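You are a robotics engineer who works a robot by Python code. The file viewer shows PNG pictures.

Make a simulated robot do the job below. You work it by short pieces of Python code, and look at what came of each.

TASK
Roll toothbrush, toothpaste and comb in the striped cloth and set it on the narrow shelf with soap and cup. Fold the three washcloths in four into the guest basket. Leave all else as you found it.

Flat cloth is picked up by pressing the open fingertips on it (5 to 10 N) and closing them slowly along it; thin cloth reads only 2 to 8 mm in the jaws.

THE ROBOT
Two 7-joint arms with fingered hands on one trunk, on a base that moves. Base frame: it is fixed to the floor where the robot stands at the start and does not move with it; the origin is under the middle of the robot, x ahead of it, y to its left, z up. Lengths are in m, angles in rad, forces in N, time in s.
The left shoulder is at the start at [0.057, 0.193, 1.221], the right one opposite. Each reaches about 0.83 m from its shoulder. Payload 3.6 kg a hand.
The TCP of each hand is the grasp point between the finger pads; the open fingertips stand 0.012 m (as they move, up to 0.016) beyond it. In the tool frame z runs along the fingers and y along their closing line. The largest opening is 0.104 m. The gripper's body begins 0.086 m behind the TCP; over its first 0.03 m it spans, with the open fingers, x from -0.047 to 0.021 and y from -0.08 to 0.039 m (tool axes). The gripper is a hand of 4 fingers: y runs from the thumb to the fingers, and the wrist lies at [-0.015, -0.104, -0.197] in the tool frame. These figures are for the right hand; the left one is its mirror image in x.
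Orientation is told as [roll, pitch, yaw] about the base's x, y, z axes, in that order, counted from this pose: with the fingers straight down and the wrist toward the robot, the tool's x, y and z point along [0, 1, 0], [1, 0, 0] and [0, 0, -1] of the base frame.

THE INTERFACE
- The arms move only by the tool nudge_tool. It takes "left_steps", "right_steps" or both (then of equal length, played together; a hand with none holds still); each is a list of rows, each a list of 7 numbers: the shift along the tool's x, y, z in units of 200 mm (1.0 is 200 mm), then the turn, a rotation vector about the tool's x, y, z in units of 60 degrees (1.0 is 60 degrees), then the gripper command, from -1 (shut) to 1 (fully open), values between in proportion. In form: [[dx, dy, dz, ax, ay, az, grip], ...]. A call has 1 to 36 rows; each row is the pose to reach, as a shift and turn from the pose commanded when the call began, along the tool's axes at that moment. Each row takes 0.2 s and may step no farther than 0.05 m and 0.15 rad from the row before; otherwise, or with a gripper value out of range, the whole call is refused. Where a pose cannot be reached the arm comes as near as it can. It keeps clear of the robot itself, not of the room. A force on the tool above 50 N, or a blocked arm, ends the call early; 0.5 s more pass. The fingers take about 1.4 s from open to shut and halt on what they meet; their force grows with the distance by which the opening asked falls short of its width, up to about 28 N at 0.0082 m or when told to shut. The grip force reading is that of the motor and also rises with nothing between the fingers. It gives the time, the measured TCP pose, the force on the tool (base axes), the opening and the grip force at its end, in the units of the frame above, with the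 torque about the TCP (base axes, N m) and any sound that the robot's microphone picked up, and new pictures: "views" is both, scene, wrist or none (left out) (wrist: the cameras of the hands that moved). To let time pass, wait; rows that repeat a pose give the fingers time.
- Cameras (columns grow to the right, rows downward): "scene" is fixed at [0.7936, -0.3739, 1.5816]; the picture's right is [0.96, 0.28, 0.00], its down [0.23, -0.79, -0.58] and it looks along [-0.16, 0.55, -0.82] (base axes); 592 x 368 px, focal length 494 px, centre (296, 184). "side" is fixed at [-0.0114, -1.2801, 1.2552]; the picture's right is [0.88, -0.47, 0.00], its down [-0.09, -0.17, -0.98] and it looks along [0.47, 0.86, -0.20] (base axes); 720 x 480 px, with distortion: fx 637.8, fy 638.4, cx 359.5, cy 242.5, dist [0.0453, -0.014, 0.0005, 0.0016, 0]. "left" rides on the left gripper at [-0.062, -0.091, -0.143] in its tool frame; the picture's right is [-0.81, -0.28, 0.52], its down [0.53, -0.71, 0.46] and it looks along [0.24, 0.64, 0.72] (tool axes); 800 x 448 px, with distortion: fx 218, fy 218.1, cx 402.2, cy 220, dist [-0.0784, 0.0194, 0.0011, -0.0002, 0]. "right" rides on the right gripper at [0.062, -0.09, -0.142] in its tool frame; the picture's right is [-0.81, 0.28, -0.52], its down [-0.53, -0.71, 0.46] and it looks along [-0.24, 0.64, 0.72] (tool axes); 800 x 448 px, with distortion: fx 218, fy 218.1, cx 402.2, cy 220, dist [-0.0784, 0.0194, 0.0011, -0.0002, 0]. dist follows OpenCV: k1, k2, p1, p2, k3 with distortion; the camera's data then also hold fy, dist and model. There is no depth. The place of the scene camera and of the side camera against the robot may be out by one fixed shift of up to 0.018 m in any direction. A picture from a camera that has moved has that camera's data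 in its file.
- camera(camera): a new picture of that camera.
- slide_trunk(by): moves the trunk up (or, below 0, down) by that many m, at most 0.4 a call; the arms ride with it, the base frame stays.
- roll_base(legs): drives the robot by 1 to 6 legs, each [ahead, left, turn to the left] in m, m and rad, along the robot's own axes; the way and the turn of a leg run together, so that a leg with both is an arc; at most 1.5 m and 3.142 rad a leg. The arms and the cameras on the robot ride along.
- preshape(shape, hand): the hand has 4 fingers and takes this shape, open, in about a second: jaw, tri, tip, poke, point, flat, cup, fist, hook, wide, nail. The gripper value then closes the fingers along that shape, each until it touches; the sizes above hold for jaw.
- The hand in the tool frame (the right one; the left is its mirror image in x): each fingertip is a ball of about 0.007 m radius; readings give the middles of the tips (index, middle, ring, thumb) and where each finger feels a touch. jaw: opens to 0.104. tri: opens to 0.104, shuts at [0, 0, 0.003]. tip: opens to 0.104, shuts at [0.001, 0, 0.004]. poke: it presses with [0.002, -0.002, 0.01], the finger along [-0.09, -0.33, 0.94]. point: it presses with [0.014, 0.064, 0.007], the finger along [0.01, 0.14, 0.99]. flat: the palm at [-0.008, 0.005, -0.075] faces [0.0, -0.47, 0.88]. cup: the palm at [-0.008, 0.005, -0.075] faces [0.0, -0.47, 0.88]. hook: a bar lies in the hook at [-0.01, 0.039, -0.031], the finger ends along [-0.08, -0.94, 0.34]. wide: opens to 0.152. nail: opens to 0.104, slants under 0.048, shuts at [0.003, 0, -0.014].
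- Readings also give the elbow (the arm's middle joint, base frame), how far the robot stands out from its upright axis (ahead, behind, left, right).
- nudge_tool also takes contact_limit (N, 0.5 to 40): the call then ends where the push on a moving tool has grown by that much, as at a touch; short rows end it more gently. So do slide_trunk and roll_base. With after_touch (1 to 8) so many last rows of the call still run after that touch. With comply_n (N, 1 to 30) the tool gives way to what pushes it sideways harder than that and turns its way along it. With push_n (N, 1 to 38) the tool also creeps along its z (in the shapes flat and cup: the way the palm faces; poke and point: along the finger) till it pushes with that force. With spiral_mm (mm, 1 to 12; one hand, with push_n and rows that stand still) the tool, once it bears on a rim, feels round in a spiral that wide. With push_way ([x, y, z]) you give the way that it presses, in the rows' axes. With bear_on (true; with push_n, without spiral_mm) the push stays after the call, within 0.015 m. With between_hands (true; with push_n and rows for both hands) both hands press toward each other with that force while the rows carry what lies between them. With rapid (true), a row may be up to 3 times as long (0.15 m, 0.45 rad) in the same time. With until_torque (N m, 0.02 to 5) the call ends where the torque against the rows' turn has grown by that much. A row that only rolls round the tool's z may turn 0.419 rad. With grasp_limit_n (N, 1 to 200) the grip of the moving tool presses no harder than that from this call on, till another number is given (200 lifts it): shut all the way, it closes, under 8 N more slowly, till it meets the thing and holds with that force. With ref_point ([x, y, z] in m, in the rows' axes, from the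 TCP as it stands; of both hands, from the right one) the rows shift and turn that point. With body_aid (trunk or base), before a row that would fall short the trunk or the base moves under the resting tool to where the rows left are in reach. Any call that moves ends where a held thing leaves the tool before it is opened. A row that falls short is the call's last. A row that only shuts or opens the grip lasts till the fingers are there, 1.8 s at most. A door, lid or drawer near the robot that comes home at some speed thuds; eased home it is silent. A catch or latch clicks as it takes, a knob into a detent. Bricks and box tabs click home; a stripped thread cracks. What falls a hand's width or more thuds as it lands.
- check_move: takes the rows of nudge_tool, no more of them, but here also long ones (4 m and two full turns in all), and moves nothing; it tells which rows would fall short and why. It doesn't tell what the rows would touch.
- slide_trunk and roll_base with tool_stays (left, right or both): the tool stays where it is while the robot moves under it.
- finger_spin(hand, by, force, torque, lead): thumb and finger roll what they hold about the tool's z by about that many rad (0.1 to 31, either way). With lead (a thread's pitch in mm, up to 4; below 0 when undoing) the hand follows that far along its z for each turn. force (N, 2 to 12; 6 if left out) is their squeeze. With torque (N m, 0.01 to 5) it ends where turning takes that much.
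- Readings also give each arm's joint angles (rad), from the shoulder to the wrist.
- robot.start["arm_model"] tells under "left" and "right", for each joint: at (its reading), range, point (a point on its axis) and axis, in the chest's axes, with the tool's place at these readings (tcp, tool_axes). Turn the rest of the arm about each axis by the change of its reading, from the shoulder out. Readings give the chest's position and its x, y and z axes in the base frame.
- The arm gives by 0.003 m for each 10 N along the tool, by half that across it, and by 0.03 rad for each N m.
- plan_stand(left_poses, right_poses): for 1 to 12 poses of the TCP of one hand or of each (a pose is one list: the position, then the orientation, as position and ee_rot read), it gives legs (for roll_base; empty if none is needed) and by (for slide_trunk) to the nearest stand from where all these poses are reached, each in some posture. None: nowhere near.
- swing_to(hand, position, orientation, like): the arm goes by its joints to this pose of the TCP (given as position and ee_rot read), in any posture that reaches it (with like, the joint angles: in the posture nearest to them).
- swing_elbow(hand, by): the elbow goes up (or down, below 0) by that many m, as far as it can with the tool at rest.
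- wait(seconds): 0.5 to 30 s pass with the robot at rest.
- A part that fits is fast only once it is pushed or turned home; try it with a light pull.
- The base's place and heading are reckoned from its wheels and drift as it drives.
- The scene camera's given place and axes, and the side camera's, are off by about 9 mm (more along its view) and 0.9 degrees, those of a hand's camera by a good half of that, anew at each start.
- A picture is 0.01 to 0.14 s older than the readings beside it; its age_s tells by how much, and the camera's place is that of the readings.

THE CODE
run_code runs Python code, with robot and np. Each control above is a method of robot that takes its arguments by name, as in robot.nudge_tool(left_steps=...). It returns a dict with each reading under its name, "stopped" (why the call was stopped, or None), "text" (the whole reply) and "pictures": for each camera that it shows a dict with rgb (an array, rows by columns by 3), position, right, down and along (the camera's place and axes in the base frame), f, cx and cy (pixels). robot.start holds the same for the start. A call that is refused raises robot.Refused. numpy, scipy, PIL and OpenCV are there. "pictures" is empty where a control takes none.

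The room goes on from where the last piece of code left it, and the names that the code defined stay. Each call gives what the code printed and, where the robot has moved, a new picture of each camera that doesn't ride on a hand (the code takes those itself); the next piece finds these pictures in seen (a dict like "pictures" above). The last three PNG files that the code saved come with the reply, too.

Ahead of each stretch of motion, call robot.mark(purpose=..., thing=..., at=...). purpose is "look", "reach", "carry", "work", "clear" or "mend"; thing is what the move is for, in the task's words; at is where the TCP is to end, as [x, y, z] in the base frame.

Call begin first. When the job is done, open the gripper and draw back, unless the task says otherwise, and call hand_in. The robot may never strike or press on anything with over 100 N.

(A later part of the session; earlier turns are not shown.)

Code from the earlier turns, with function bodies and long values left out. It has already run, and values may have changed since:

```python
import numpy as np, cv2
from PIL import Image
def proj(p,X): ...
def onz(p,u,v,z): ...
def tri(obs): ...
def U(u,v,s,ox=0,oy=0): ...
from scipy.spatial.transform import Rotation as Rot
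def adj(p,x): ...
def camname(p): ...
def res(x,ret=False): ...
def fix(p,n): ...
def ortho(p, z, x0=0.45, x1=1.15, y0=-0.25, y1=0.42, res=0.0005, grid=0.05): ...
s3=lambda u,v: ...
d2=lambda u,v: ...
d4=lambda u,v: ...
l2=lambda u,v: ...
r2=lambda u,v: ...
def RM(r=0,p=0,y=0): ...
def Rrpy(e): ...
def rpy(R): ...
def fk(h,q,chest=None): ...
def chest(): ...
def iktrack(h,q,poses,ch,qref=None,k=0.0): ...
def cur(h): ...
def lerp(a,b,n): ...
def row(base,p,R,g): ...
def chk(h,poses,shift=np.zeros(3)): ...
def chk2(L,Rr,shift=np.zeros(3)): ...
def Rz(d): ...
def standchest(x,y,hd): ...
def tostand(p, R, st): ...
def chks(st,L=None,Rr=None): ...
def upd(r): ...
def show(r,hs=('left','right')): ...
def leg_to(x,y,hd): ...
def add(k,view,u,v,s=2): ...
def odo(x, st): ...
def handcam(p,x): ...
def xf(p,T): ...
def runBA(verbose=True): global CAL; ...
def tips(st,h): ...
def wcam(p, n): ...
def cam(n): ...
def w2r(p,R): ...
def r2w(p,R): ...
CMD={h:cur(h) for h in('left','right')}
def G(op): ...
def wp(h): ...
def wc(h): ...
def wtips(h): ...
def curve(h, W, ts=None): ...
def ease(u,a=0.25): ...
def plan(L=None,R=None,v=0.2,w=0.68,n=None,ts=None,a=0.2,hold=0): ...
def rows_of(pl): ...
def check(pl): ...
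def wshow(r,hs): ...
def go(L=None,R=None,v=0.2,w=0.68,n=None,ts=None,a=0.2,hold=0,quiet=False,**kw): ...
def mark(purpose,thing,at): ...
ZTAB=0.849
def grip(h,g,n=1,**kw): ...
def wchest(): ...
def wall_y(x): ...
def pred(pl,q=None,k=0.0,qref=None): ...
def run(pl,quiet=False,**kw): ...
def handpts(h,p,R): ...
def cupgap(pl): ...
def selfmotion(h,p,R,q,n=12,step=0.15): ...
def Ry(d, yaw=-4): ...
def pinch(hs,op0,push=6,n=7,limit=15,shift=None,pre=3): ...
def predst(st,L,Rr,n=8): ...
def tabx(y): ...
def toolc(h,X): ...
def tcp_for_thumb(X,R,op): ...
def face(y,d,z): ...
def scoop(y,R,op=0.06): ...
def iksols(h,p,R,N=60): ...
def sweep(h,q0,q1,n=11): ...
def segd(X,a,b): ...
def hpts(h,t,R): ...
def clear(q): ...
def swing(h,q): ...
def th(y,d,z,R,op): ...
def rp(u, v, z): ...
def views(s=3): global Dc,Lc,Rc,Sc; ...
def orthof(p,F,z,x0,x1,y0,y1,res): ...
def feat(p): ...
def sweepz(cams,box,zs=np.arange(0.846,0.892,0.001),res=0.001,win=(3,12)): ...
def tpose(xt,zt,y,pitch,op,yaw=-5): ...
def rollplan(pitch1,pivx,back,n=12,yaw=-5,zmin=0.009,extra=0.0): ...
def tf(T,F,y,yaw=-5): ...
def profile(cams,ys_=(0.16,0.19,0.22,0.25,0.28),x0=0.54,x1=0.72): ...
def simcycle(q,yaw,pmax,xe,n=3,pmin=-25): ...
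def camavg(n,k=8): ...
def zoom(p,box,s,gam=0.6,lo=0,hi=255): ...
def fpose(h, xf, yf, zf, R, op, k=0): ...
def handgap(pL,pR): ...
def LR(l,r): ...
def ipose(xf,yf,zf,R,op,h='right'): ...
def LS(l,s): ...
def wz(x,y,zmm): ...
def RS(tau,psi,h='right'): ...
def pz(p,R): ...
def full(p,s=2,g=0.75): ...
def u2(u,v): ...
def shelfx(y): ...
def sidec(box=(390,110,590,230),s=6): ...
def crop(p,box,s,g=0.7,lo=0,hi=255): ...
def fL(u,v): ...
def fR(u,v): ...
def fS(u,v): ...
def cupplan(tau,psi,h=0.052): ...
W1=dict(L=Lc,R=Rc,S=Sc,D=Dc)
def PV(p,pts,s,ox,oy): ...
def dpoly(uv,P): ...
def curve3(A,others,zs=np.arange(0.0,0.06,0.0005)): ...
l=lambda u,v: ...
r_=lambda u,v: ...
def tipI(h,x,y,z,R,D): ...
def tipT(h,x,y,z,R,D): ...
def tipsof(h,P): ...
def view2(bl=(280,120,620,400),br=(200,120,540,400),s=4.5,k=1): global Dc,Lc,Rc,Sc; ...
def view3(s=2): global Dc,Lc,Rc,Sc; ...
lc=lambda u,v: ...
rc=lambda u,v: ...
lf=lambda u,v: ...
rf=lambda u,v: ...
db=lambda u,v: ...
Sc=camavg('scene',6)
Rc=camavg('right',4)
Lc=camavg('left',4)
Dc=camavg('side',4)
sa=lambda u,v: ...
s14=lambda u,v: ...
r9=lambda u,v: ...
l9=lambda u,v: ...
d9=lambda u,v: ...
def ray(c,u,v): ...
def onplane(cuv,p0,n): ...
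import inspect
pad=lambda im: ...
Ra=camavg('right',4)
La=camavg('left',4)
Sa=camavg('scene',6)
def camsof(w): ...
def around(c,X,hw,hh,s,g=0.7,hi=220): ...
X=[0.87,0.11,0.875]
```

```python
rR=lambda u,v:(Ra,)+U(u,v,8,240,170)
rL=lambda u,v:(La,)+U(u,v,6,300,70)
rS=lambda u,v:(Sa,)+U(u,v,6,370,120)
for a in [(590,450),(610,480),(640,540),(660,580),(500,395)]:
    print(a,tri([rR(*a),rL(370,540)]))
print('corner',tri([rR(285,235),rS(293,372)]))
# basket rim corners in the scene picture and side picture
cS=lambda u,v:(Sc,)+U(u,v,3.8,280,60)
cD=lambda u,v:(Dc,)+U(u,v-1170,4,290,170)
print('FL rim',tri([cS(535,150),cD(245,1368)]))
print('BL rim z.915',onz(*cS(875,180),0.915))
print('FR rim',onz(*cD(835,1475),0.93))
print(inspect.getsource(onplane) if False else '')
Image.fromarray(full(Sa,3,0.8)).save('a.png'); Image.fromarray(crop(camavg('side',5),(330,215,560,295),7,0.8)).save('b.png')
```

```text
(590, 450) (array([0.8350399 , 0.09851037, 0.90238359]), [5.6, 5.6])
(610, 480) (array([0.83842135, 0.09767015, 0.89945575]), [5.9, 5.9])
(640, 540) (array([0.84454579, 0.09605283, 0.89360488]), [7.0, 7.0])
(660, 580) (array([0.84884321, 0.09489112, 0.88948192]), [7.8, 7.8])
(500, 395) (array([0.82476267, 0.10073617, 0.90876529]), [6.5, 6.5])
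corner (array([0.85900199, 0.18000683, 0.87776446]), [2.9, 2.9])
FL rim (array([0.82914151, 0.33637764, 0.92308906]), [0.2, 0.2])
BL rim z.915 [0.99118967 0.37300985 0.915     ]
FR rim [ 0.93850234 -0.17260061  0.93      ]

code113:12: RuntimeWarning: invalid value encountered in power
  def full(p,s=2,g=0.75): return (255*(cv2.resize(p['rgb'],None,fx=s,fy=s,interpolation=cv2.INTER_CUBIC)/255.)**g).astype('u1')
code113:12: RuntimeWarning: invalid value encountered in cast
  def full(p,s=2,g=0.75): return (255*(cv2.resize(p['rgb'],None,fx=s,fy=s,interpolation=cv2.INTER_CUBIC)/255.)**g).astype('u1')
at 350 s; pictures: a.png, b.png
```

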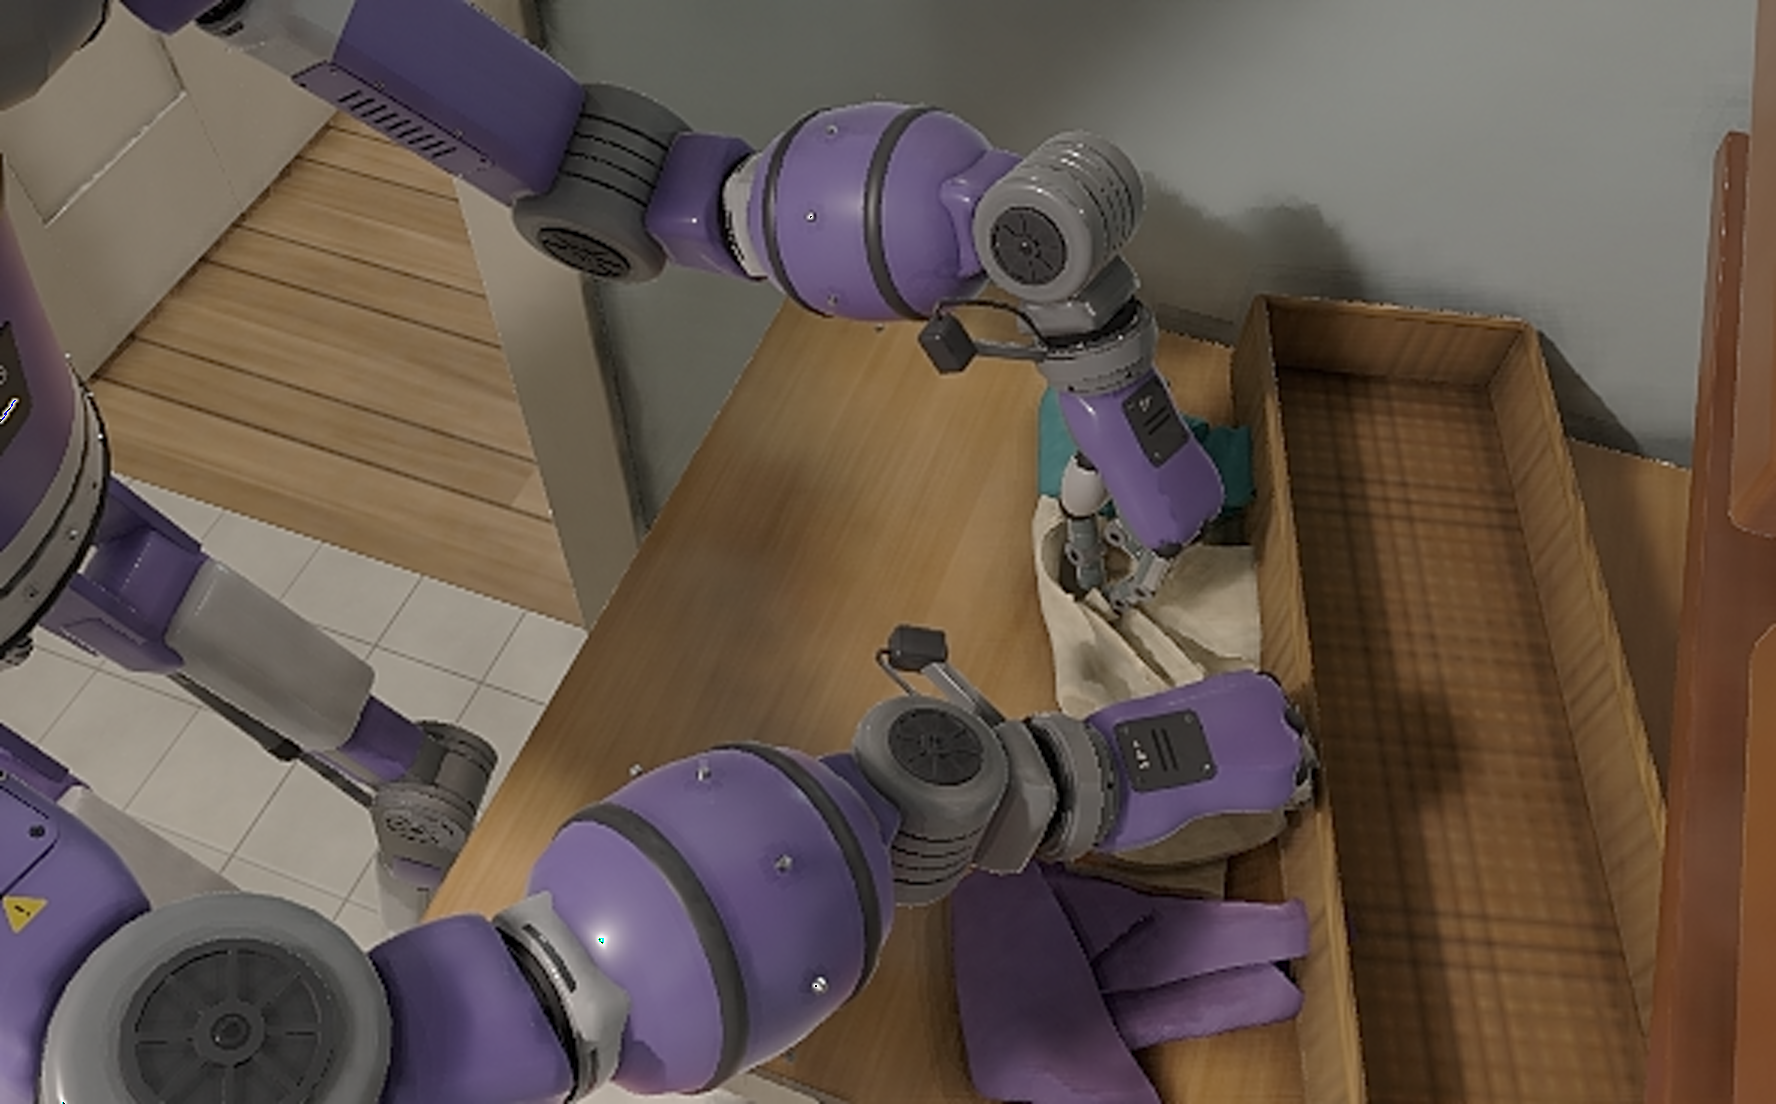

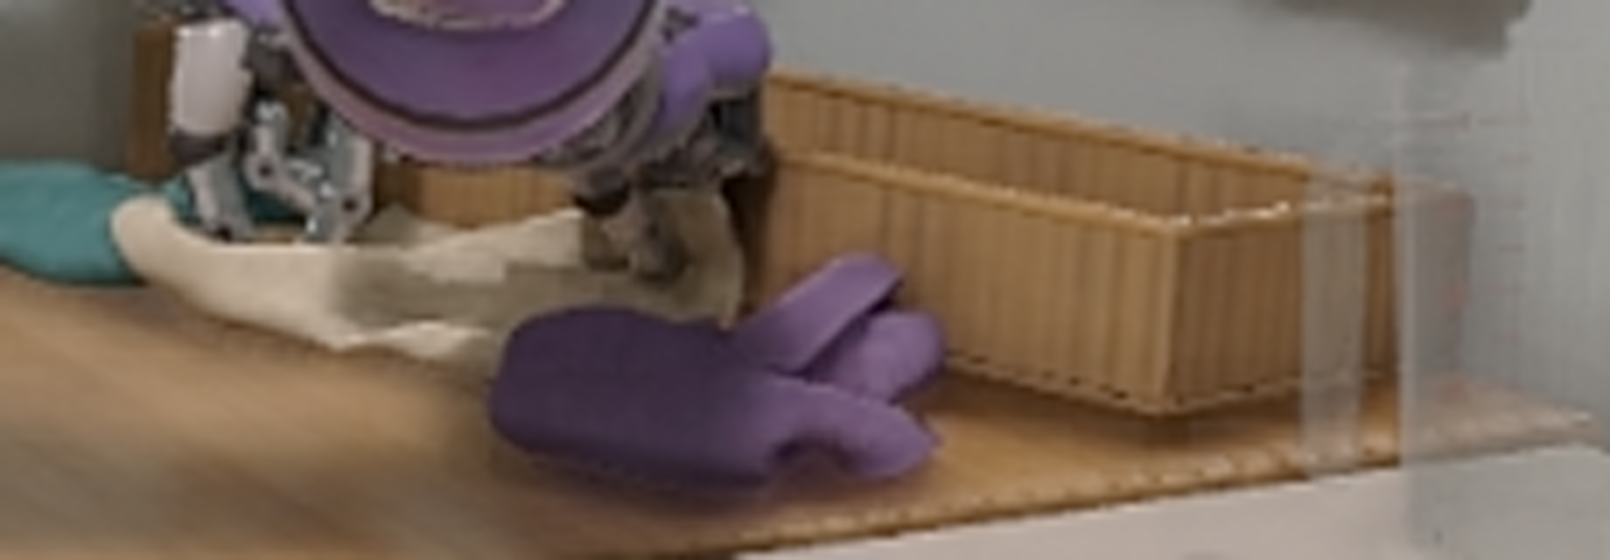

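```python
from scipy.optimize import least_squares
def full(p,s=2,g=0.75): return (255*(np.clip(cv2.resize(p['rgb'],None,fx=s,fy=s,interpolation=cv2.INTER_CUBIC),0,255)/255.)**g).astype('u1')
BW,BLn,BH=0.167,0.514,0.066
# basket frame: origin at bottom middle of the front wall's outer face, x back, y left, z up
BC={'FLt':(0,BLn/2,BH-0.003),'FRt':(0,-BLn/2,BH-0.003),'BLt':(BW,BLn/2,BH-0.003),'BRt':(BW,-BLn/2,BH-0.003),'FLb':(0,BLn/2,0),'FRb':(0,-BLn/2,0),'BLb':(BW,BLn/2,0),'BRb':(BW,-BLn/2,0)}
def bpose(x): return np.array(x[:3]),Rot.from_euler('ZYX',x[3:6],degrees=True).as_matrix()
def bpt(x,q): o,Rm=bpose(x); return o+Rm@np.array(BC[q] if isinstance(q,str) else q)
def bloc(x,X): o,Rm=bpose(x); return (np.array(X)-o)@Rm
def bfit(obs,x0,flat=False):
    rs=[(ray(*o),a,b) for o,a,b in obs]
    def res(x):
        if flat: x=np.r_[x[:2],ZTAB,x[3],0,0]
        out=[]
        for (o,d),a,b in rs:
            A=bpt(x,a)
            if b is None: e=np.cross(A-o,d); out+=list(e)
            else:
                n=np.cross(bpt(x,b)-A,d); out.append((A-o)@n/np.linalg.norm(n))
        return np.array(out)*1000
    s=least_squares(res,x0,loss='soft_l1',f_scale=2); x=s.x
    if flat: x=np.r_[x[:2],ZTAB,x[3],0,0]
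    print('basket',x.round(4),'res',res(s.x).round(1)); return x
def onwall(o,x,dx=0):
    p0,Rm=bpose(x); oo,d=ray(*o); n=Rm[:,0]; X=oo+d*((p0+dx*n-oo)@n)/(d@n); return X
Da=camavg('side',5)
s3=lambda u,v:(Sa,)+U(u,v,3); d7=lambda u,v:(Da,)+U(u,v,7,330,215); R2=lambda u,v:(Ra,)+U(u,v,2); L2=lambda u,v:(La,)+U(u,v,2)
obs=[(s3(1264,299),'FLt',None),(s3(1528,322),'BLt',None),(rS(490,1400),'FLt','FRt'),(rS(345,1000),'FLb','FRb'),(rS(385,1400),'FLb','FRb'),(rS(240,100),'FLb','FRb'),(s3(1660,810),'BLt','BRt'),
(d7(1180,228),'FRt',None),(d7(1168,412),'FRb',None),(d7(790,158),'FLt','FRt'),(d7(780,78),'BLt','BRt'),(d7(1390,380),'FRb','BRb'),(d7(960,355),'FLb','FRb'),
(rR(660,10),'FLt','FRt'),(rR(1220,330),'FLt','FRt'),(R2(860,600),'FLb','FRb'),(R2(1120,750),'FLb','FRb'),(rL(240,215),'FLt','FRt'),(rL(20,510),'FLt','FRt')]
BX=bfit(obs,[0.885,0.08,0.86,11,5,0])
for k in BC: print(k,bpt(BX,k).round(3))
for nm,o in [('R corner',rR(285,235)),('R',rR(400,335)),('R',rR(500,395)),('R',rR(590,450)),('R',rR(640,540)),('R',rR(660,580)),('Rline',rR(700,550)),('L apex',rL(370,540)),('L',rL(355,640)),('L',rL(465,480)),('S corner',rS(293,372)),('S',rS(300,500)),('S',rS(300,620))]:
    X=onwall(o,BX); print(nm,X.round(3),bloc(BX,X).round(3))
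```

```text
basket [ 0.883   0.085   0.8621 13.3078  4.469  -0.3237] res [-0.5 -1.2 -1.3  1.7 -0.3  0.1  0.2  1.3  1.5  5.2 -1.9 -1.3  1.4  0.8
  0.  -0.2 -0.6  2.9  0.9  0.3 -3.8  0.7  1.9 -3.6 -1.1 -1.  -1.2]
FLt [0.828 0.337 0.923]
FRt [ 0.947 -0.164  0.926]
BLt [0.99  0.375 0.91 ]
BRt [ 1.109 -0.125  0.913]
FLb [0.824 0.335 0.861]
FRb [ 0.942 -0.165  0.864]
BLb [0.986 0.373 0.848]
BRb [ 1.104 -0.127  0.851]
R corner [0.862 0.179 0.876] [-0.     0.097  0.014]
R [0.866 0.16  0.872] [0.    0.077 0.01 ]
R [0.87  0.145 0.872] [-0.     0.061  0.01 ]
R [0.873 0.132 0.872] [0.    0.048 0.01 ]
R [0.875 0.121 0.865] [-0.     0.037  0.003]
R [0.875 0.117 0.862] [ 0.     0.033 -0.   ]
Rline [0.877 0.114 0.868] [-0.     0.03   0.006]
L apex [0.883 0.088 0.874] [0.    0.002 0.012]
L [0.879 0.103 0.865] [0.    0.018 0.003]
L [0.888 0.065 0.864] [ 0.    -0.021  0.001]
S corner [0.859 0.19  0.868] [0.    0.108 0.007]
S [0.868 0.15  0.863] [0.    0.066 0.001]
S [0.875 0.116 0.853] [-0.     0.032 -0.009]
at 350 s; pictures: none, as the robot has not moved
```

```python
Sa=camavg('scene',16); Ra=camavg('right',8)
def lz(c,box,s,lo,hi,g=1.0):
    im=cv2.resize(c['rgb'][box[1]:box[3],box[0]:box[2]].astype('f4'),None,fx=s,fy=s,interpolation=cv2.INTER_LANCZOS4)
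    return (255*np.clip((im-lo)/(hi-lo),0,1)**g).astype('u1')
Image.fromarray(np.hstack([lz(Sa,(385,130,440,235),12,20,170),lz(W1['S'],(420,170,475,275),12,20,170)])).save('a.png')
Image.fromarray(lz(Ra,(255,190,345,255),15,90,190)).save('b.png')
```

```text
at 350 s; pictures: a.png, b.png
```

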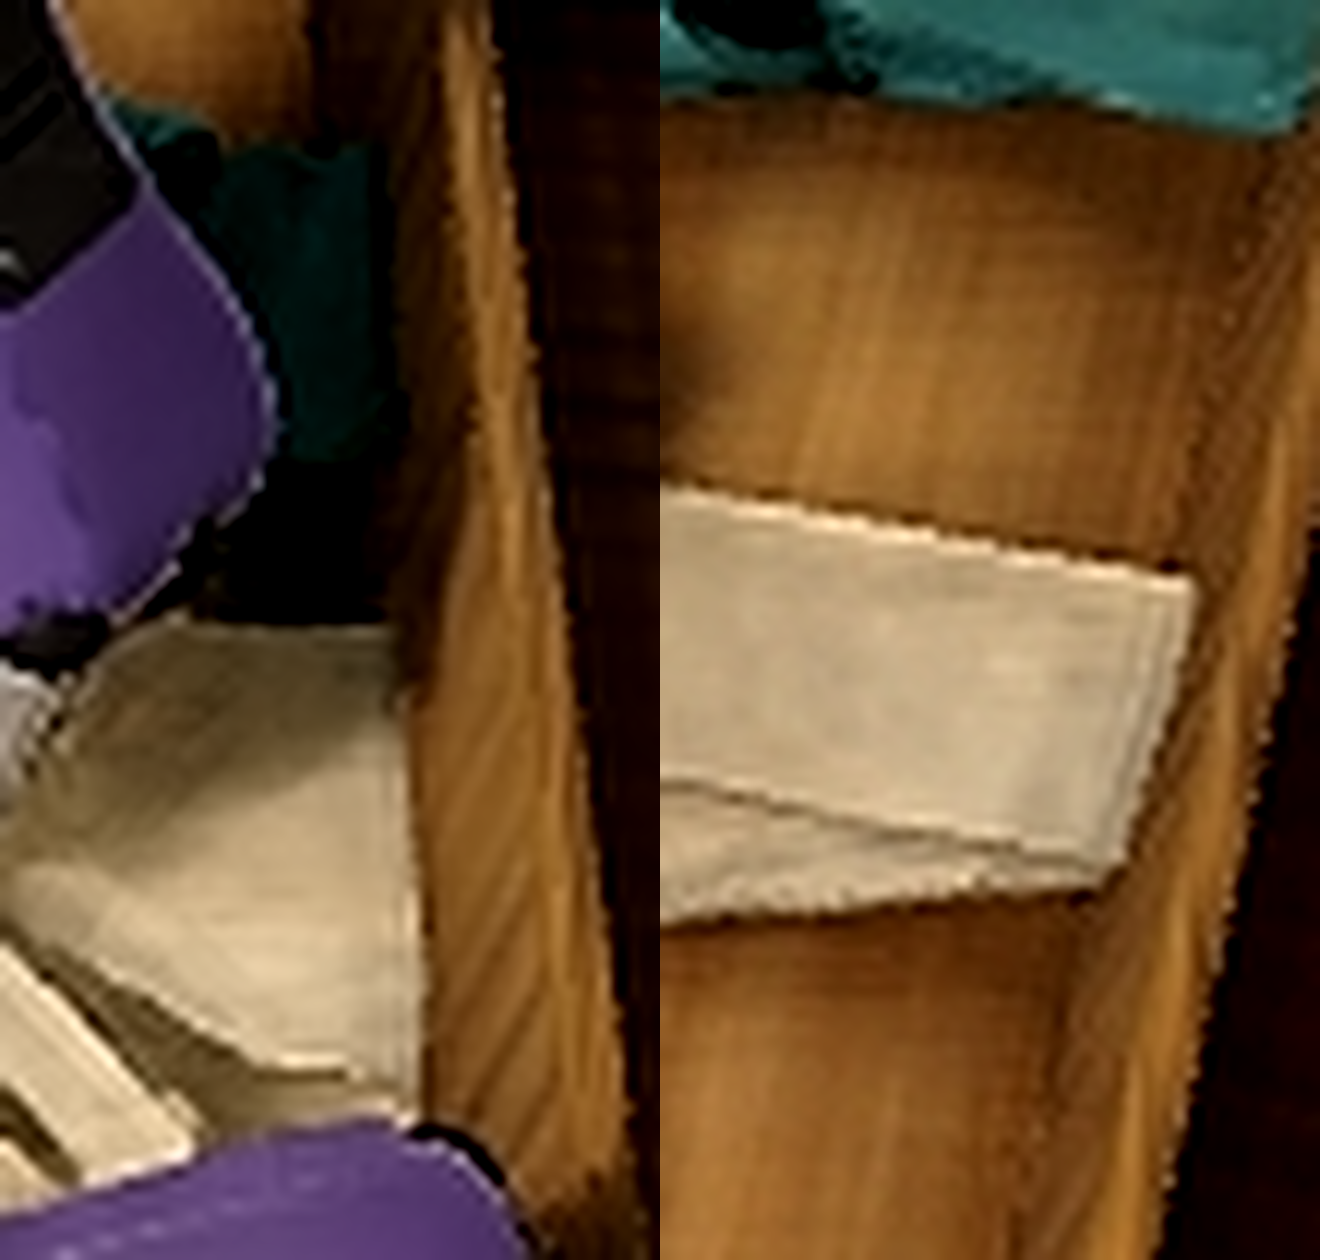

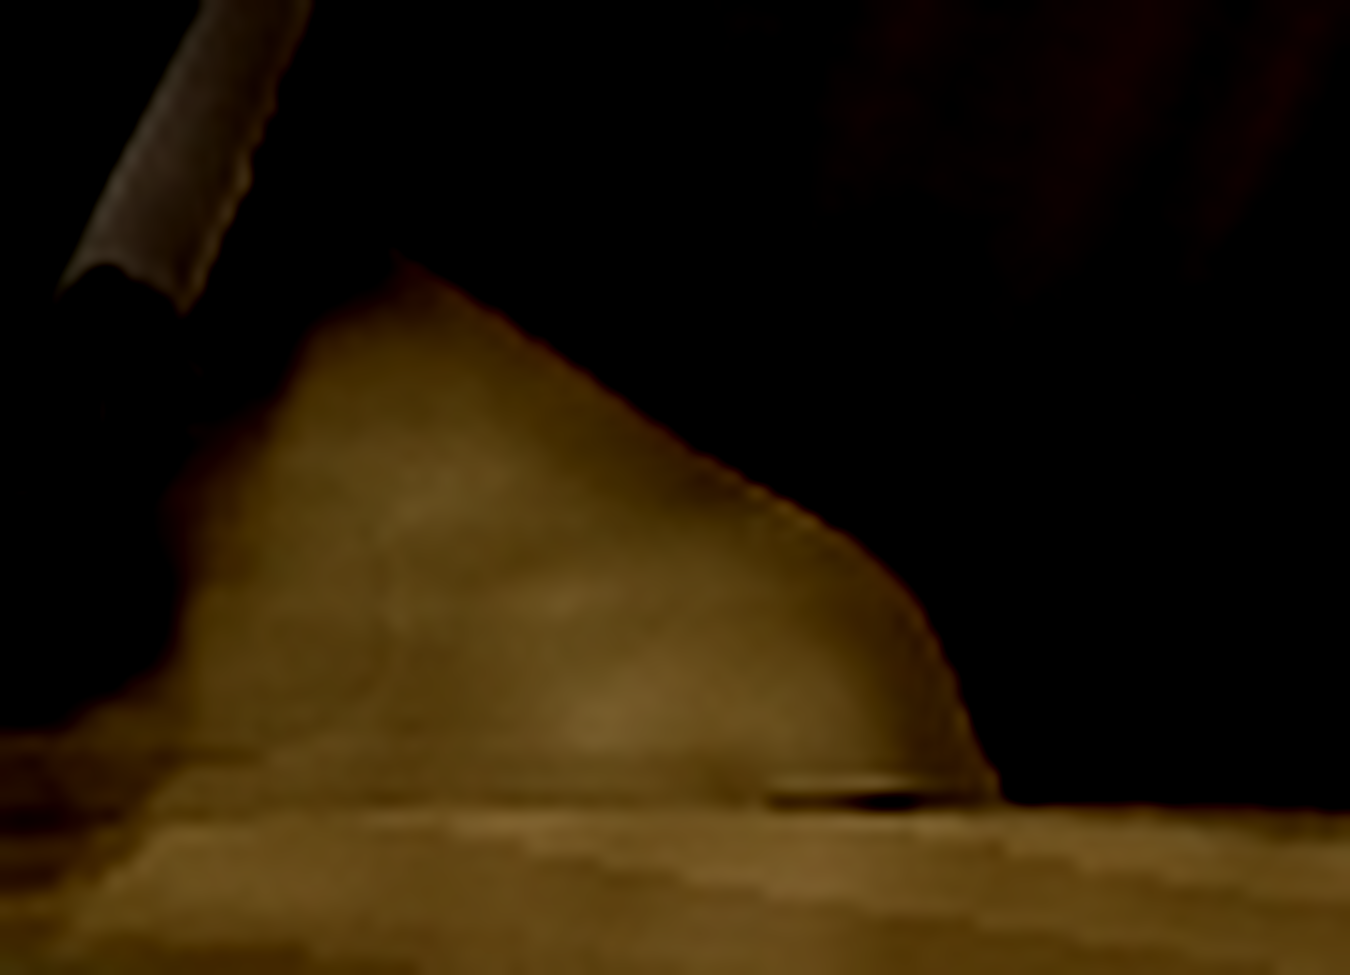

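```python
Bp=bpt(BX,(0.0085,0.002,0.0085)); print('B',Bp.round(3))
def onsph(az,e,r,c=None):
    c=Bp if c is None else c
    a=np.radians(180+13.3+az); e=np.radians(e); return c+r*np.array([np.cos(a)*np.cos(e),np.sin(a)*np.cos(e),np.sin(e)])
TL=(onsph(-6,32,0.218),RM(0,-35,-24),-1); TR=(onsph(16,32,0.225),RM(0,-35,44),-1)
print(TL[0].round(3),TR[0].round(3),np.linalg.norm(TL[0]-TR[0]).round(3),'gap',handgap(TL,TR))
ML=(np.array([0.76,0.125,0.92]),RM(-4,-10,-26),-1); MR=(np.array([0.825,0.02,0.95]),RM(6,-34,32),-1)
pl=plan(L=[ML,TL],R=[MR,TR],v=0.12)
print(len(pl['left']),'min gap',min(handgap(a,b) for a,b in zip(pl['left'],pl['right'])),'max sep',max(np.linalg.norm(a[0]-b[0]) for a,b in zip(pl['left'],pl['right'])))
print(CMD['left'][0],cur('left')[0],CMD['right'][0],cur('right')[0])
pred(pl); check(pl)
```

```text
B [0.891 0.089 0.87 ]
[0.708 0.066 0.985] [ 0.725 -0.004  0.989] 0.072 gap 0.0124617623687266
11 min gap 0.0124617623687266 max sep 0.15677679131060115
[0.76690693 0.13776776 0.85964502] [0.7729 0.1375 0.8641] [0.8805 0.033  0.8937] [0.88   0.0325 0.8933]
left end q [ 0.5   0.21 -0.17  2.26  0.43 -1.04 -0.11] err 0.0002 elbow end [0.306 0.221 0.918] min wall gap elbow 0.066 wrist 0.097 min elbow z 0.918
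right end q [ 1.88  0.8  -1.91  2.1  -0.17 -0.61  1.67] err 0.0000 elbow end [ 0.522 -0.417  1.187] min wall gap elbow 0.611 wrist 0.394 min elbow z 1.111
check 11 rows: every row is in reach
at 350 s; pictures: scene, side
```

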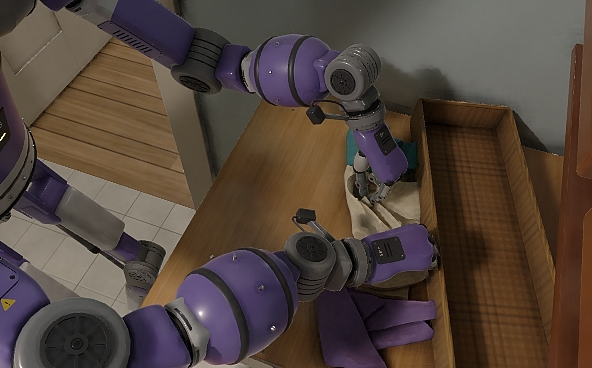

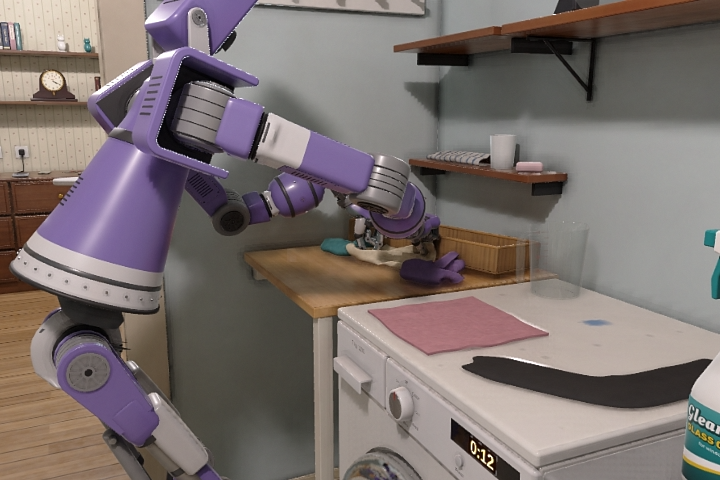

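```python
mark('mend','cream washcloth caught in the basket wall',TL[0])
r=run(pl)
def shots(X,hw=80,hh=56,s=4.5,full_=True):
    global Lc,Rc,Sc,Dc,OO
    Lc=camavg('left',2); Rc=camavg('right',2); Sc=camavg('scene',3); Dc=camavg('side',2); OO={}
    ims=[]
    for k,c in zip('LRSD',(Lc,Rc,Sc,Dc)):
        im,o=around(c,X,hw,hh,s); ims.append(im); OO[k]=(c,o,s,im.shape)
    Image.fromarray(np.vstack([np.hstack(ims[:2]),np.hstack(ims[2:])])).save('c.png')
    if full_: Image.fromarray(full(Lc,2,0.8)).save('a.png'); Image.fromarray(full(Rc,2,0.7)).save('b.png')
def Q(u,v):
    H,W=OO['L'][3][:2]; k='LRSD'[int(u>=W)+2*int(v>=H)]; c,o,s,_=OO[k]
    return (c,)+U(u-W*(u>=W),v-H*(v>=H),s,*o)
shots([0.86,0.08,0.88])
```

```text
t 352.6 stopped: None
  l [0.7078 0.0668 0.9785] rpy [ -0.3 -35.2 -23.6] F [-0.5, -0.2, 0.1] op 0.0074 gf 8.2 elb [0.301 0.222 0.915] q [ 0.48  0.21 -0.17  2.25  0.43 -1.01 -0.11]
  r [ 0.7283 -0.0046  0.9871] rpy [ -0.3 -34.6  43.7] F [0.2, 1.0, 0.0] op 0.0025 gf 3.6 elb [ 0.524 -0.415  1.188] q [ 1.88  0.79 -1.91  2.09 -0.16 -0.62  1.66]
  | left joints allow a turn about the tool's z of: [5.061, -0.524]
  | right joints allow a turn about the tool's z of: [2.269, -5.411]
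at 353 s; pictures: scene, side, c.png, a.png, b.png
```

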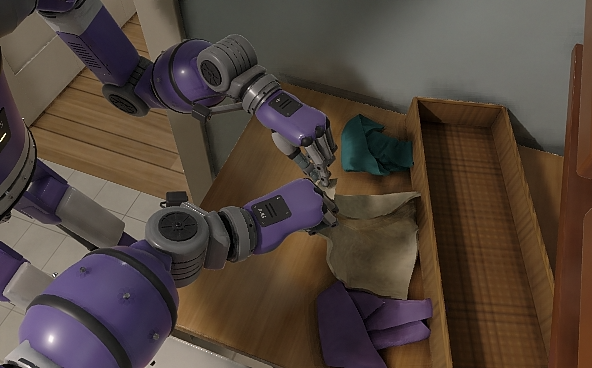

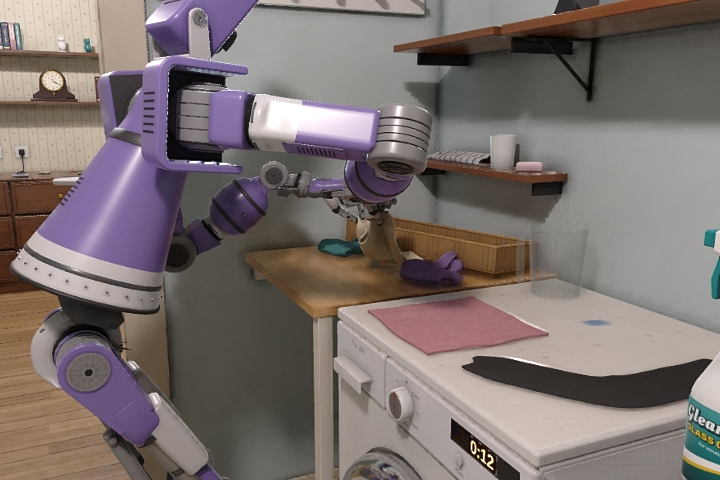

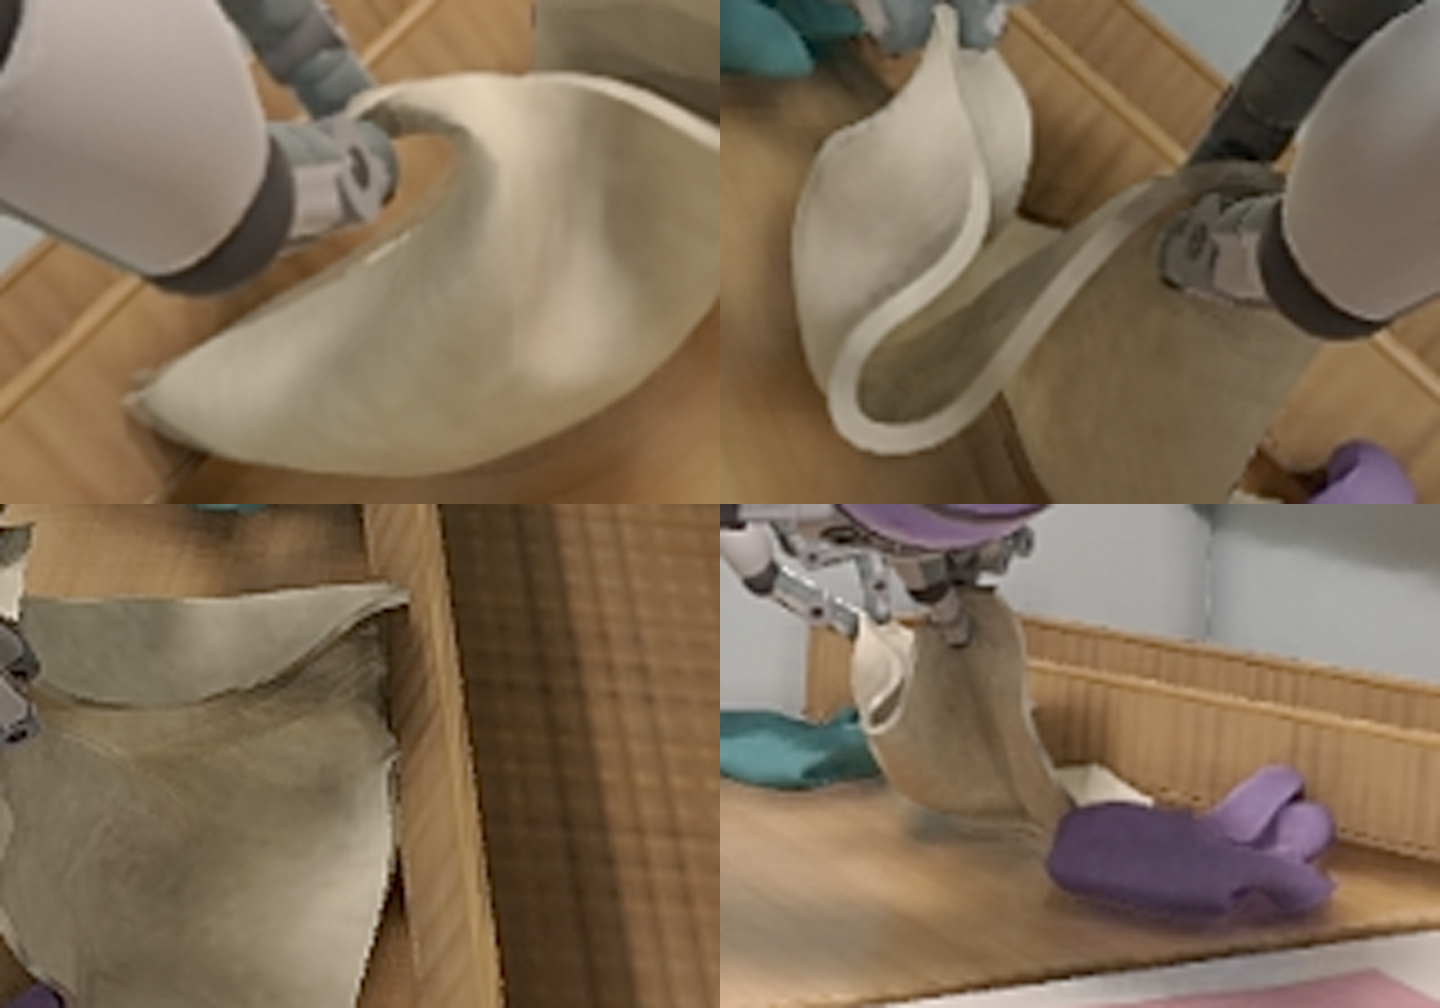

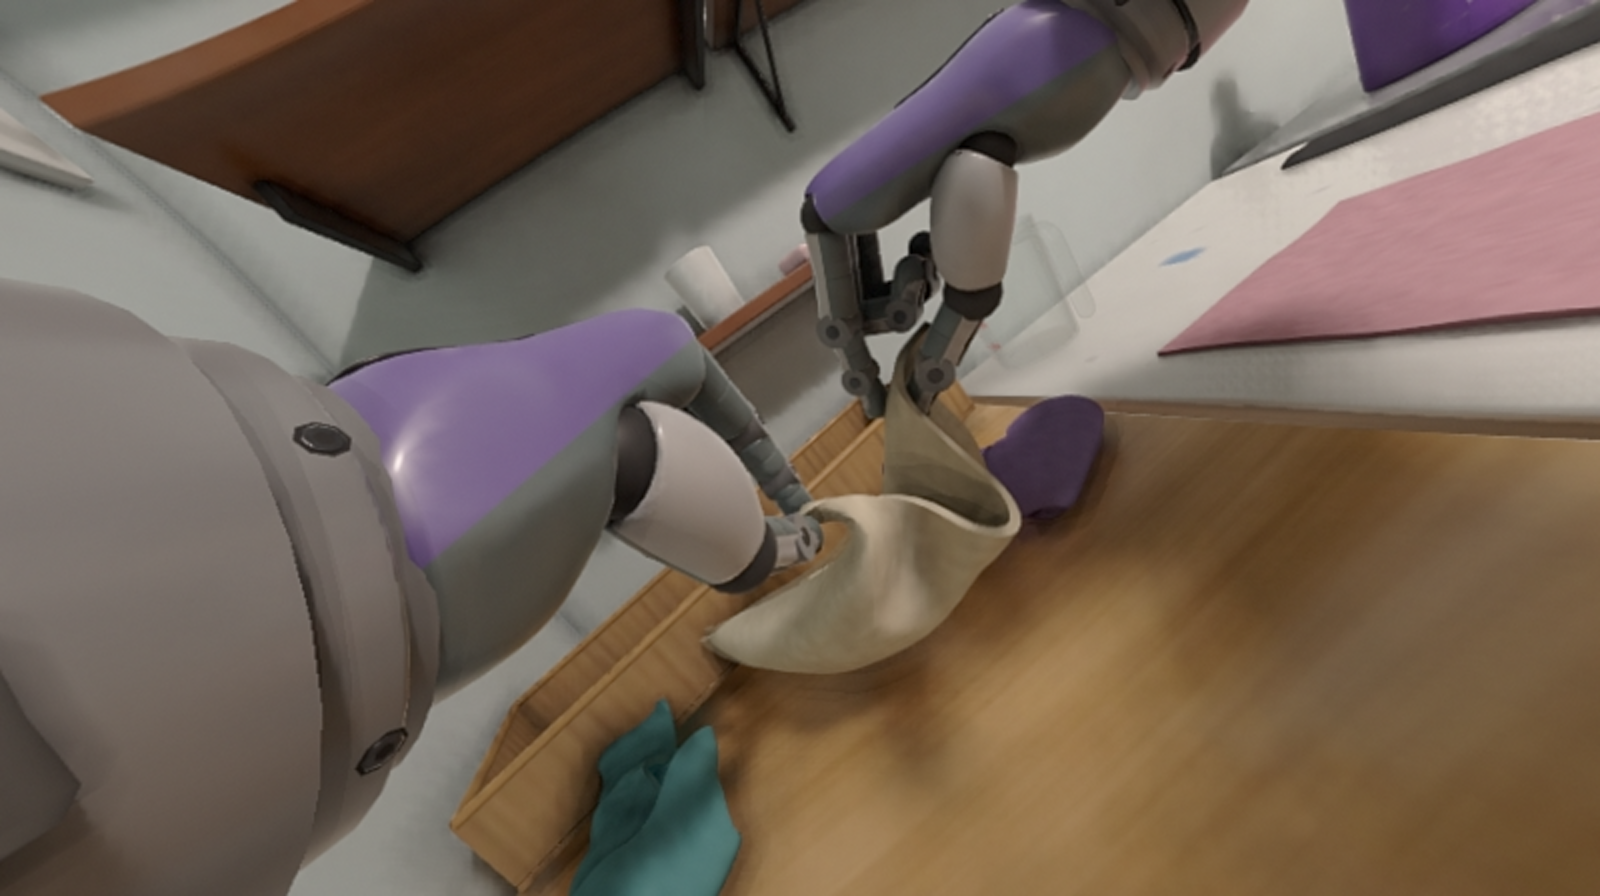

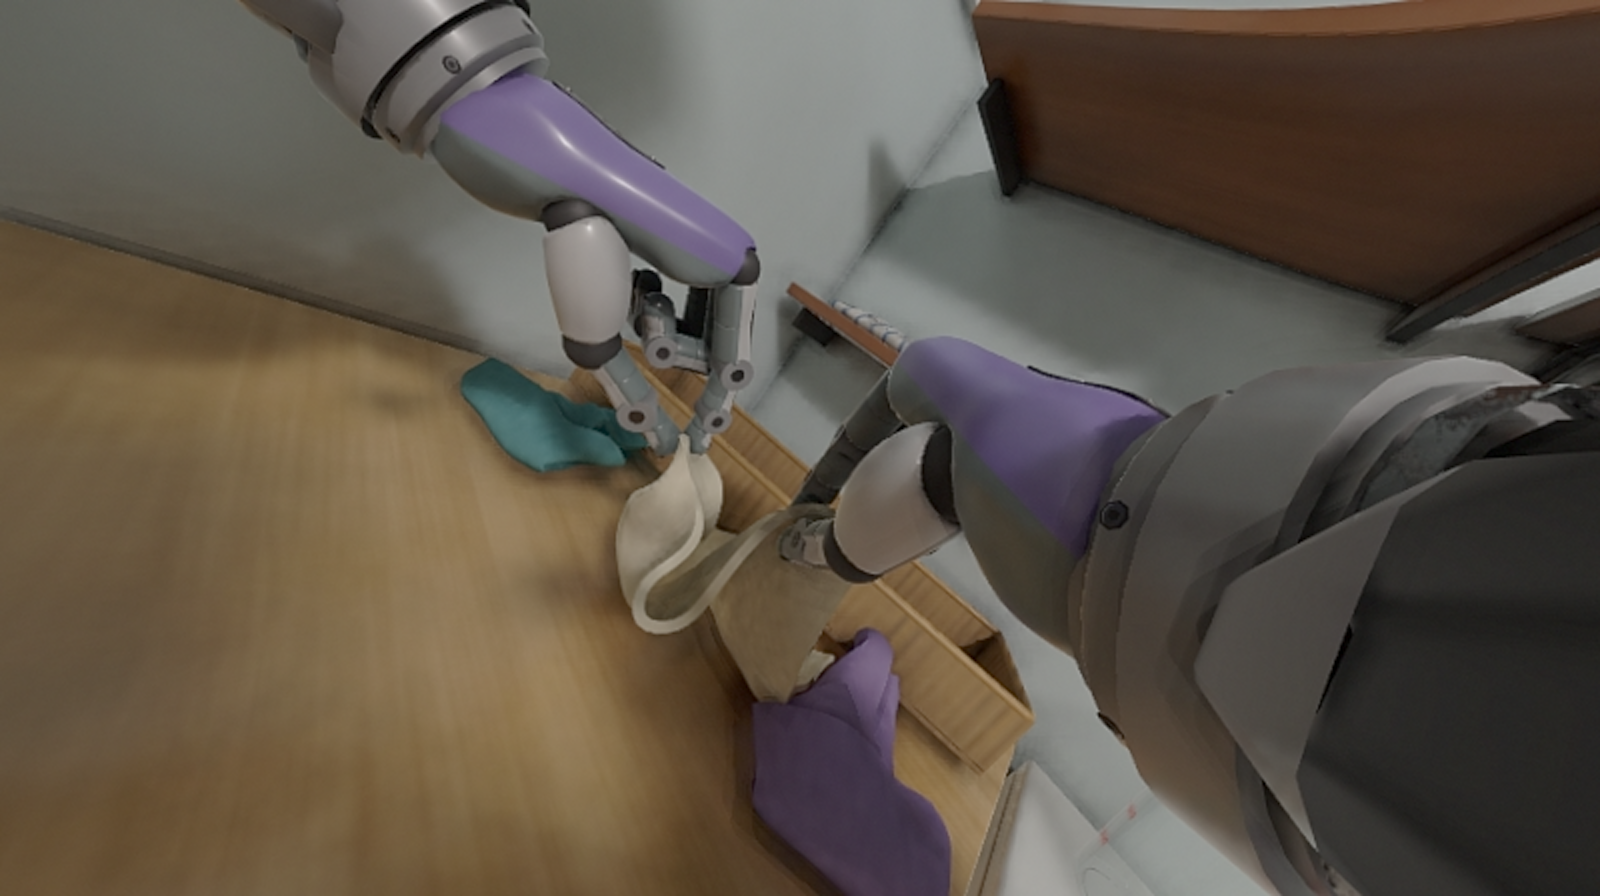

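```python
La=camavg('left',8); Sa=camavg('scene',12); Ra=camavg('right',8)
print(OO['L'][1],OO['S'][1],OO['R'][1])
Image.fromarray(lz(La,(335,285,405,345),18,10,170,0.8)).save('a.png')
Image.fromarray(lz(Sa,(375,180,440,275),13,10,150,0.8)).save('b.png')
Image.fromarray(lz(Ra,(320,215,440,355),9,10,150,0.8)).save('c.png')
X,e=tri([Q(132,402),Q(408,598)]); print(X.round(3),e,bloc(BX,X).round(3))
X,e=tri([Q(1018,220),Q(395,757)]); print(X.round(3),e,bloc(BX,X).round(3))
```

```text
(323, 231) (330, 174) (292, 216)
[0.865 0.163 0.885] [9.8, 9.8] [-0.001  0.08   0.024]
[0.872 0.111 0.856] [9.4, 9.4] [-0.005  0.027 -0.006]
at 353 s; pictures: a.png, b.png, c.png
```

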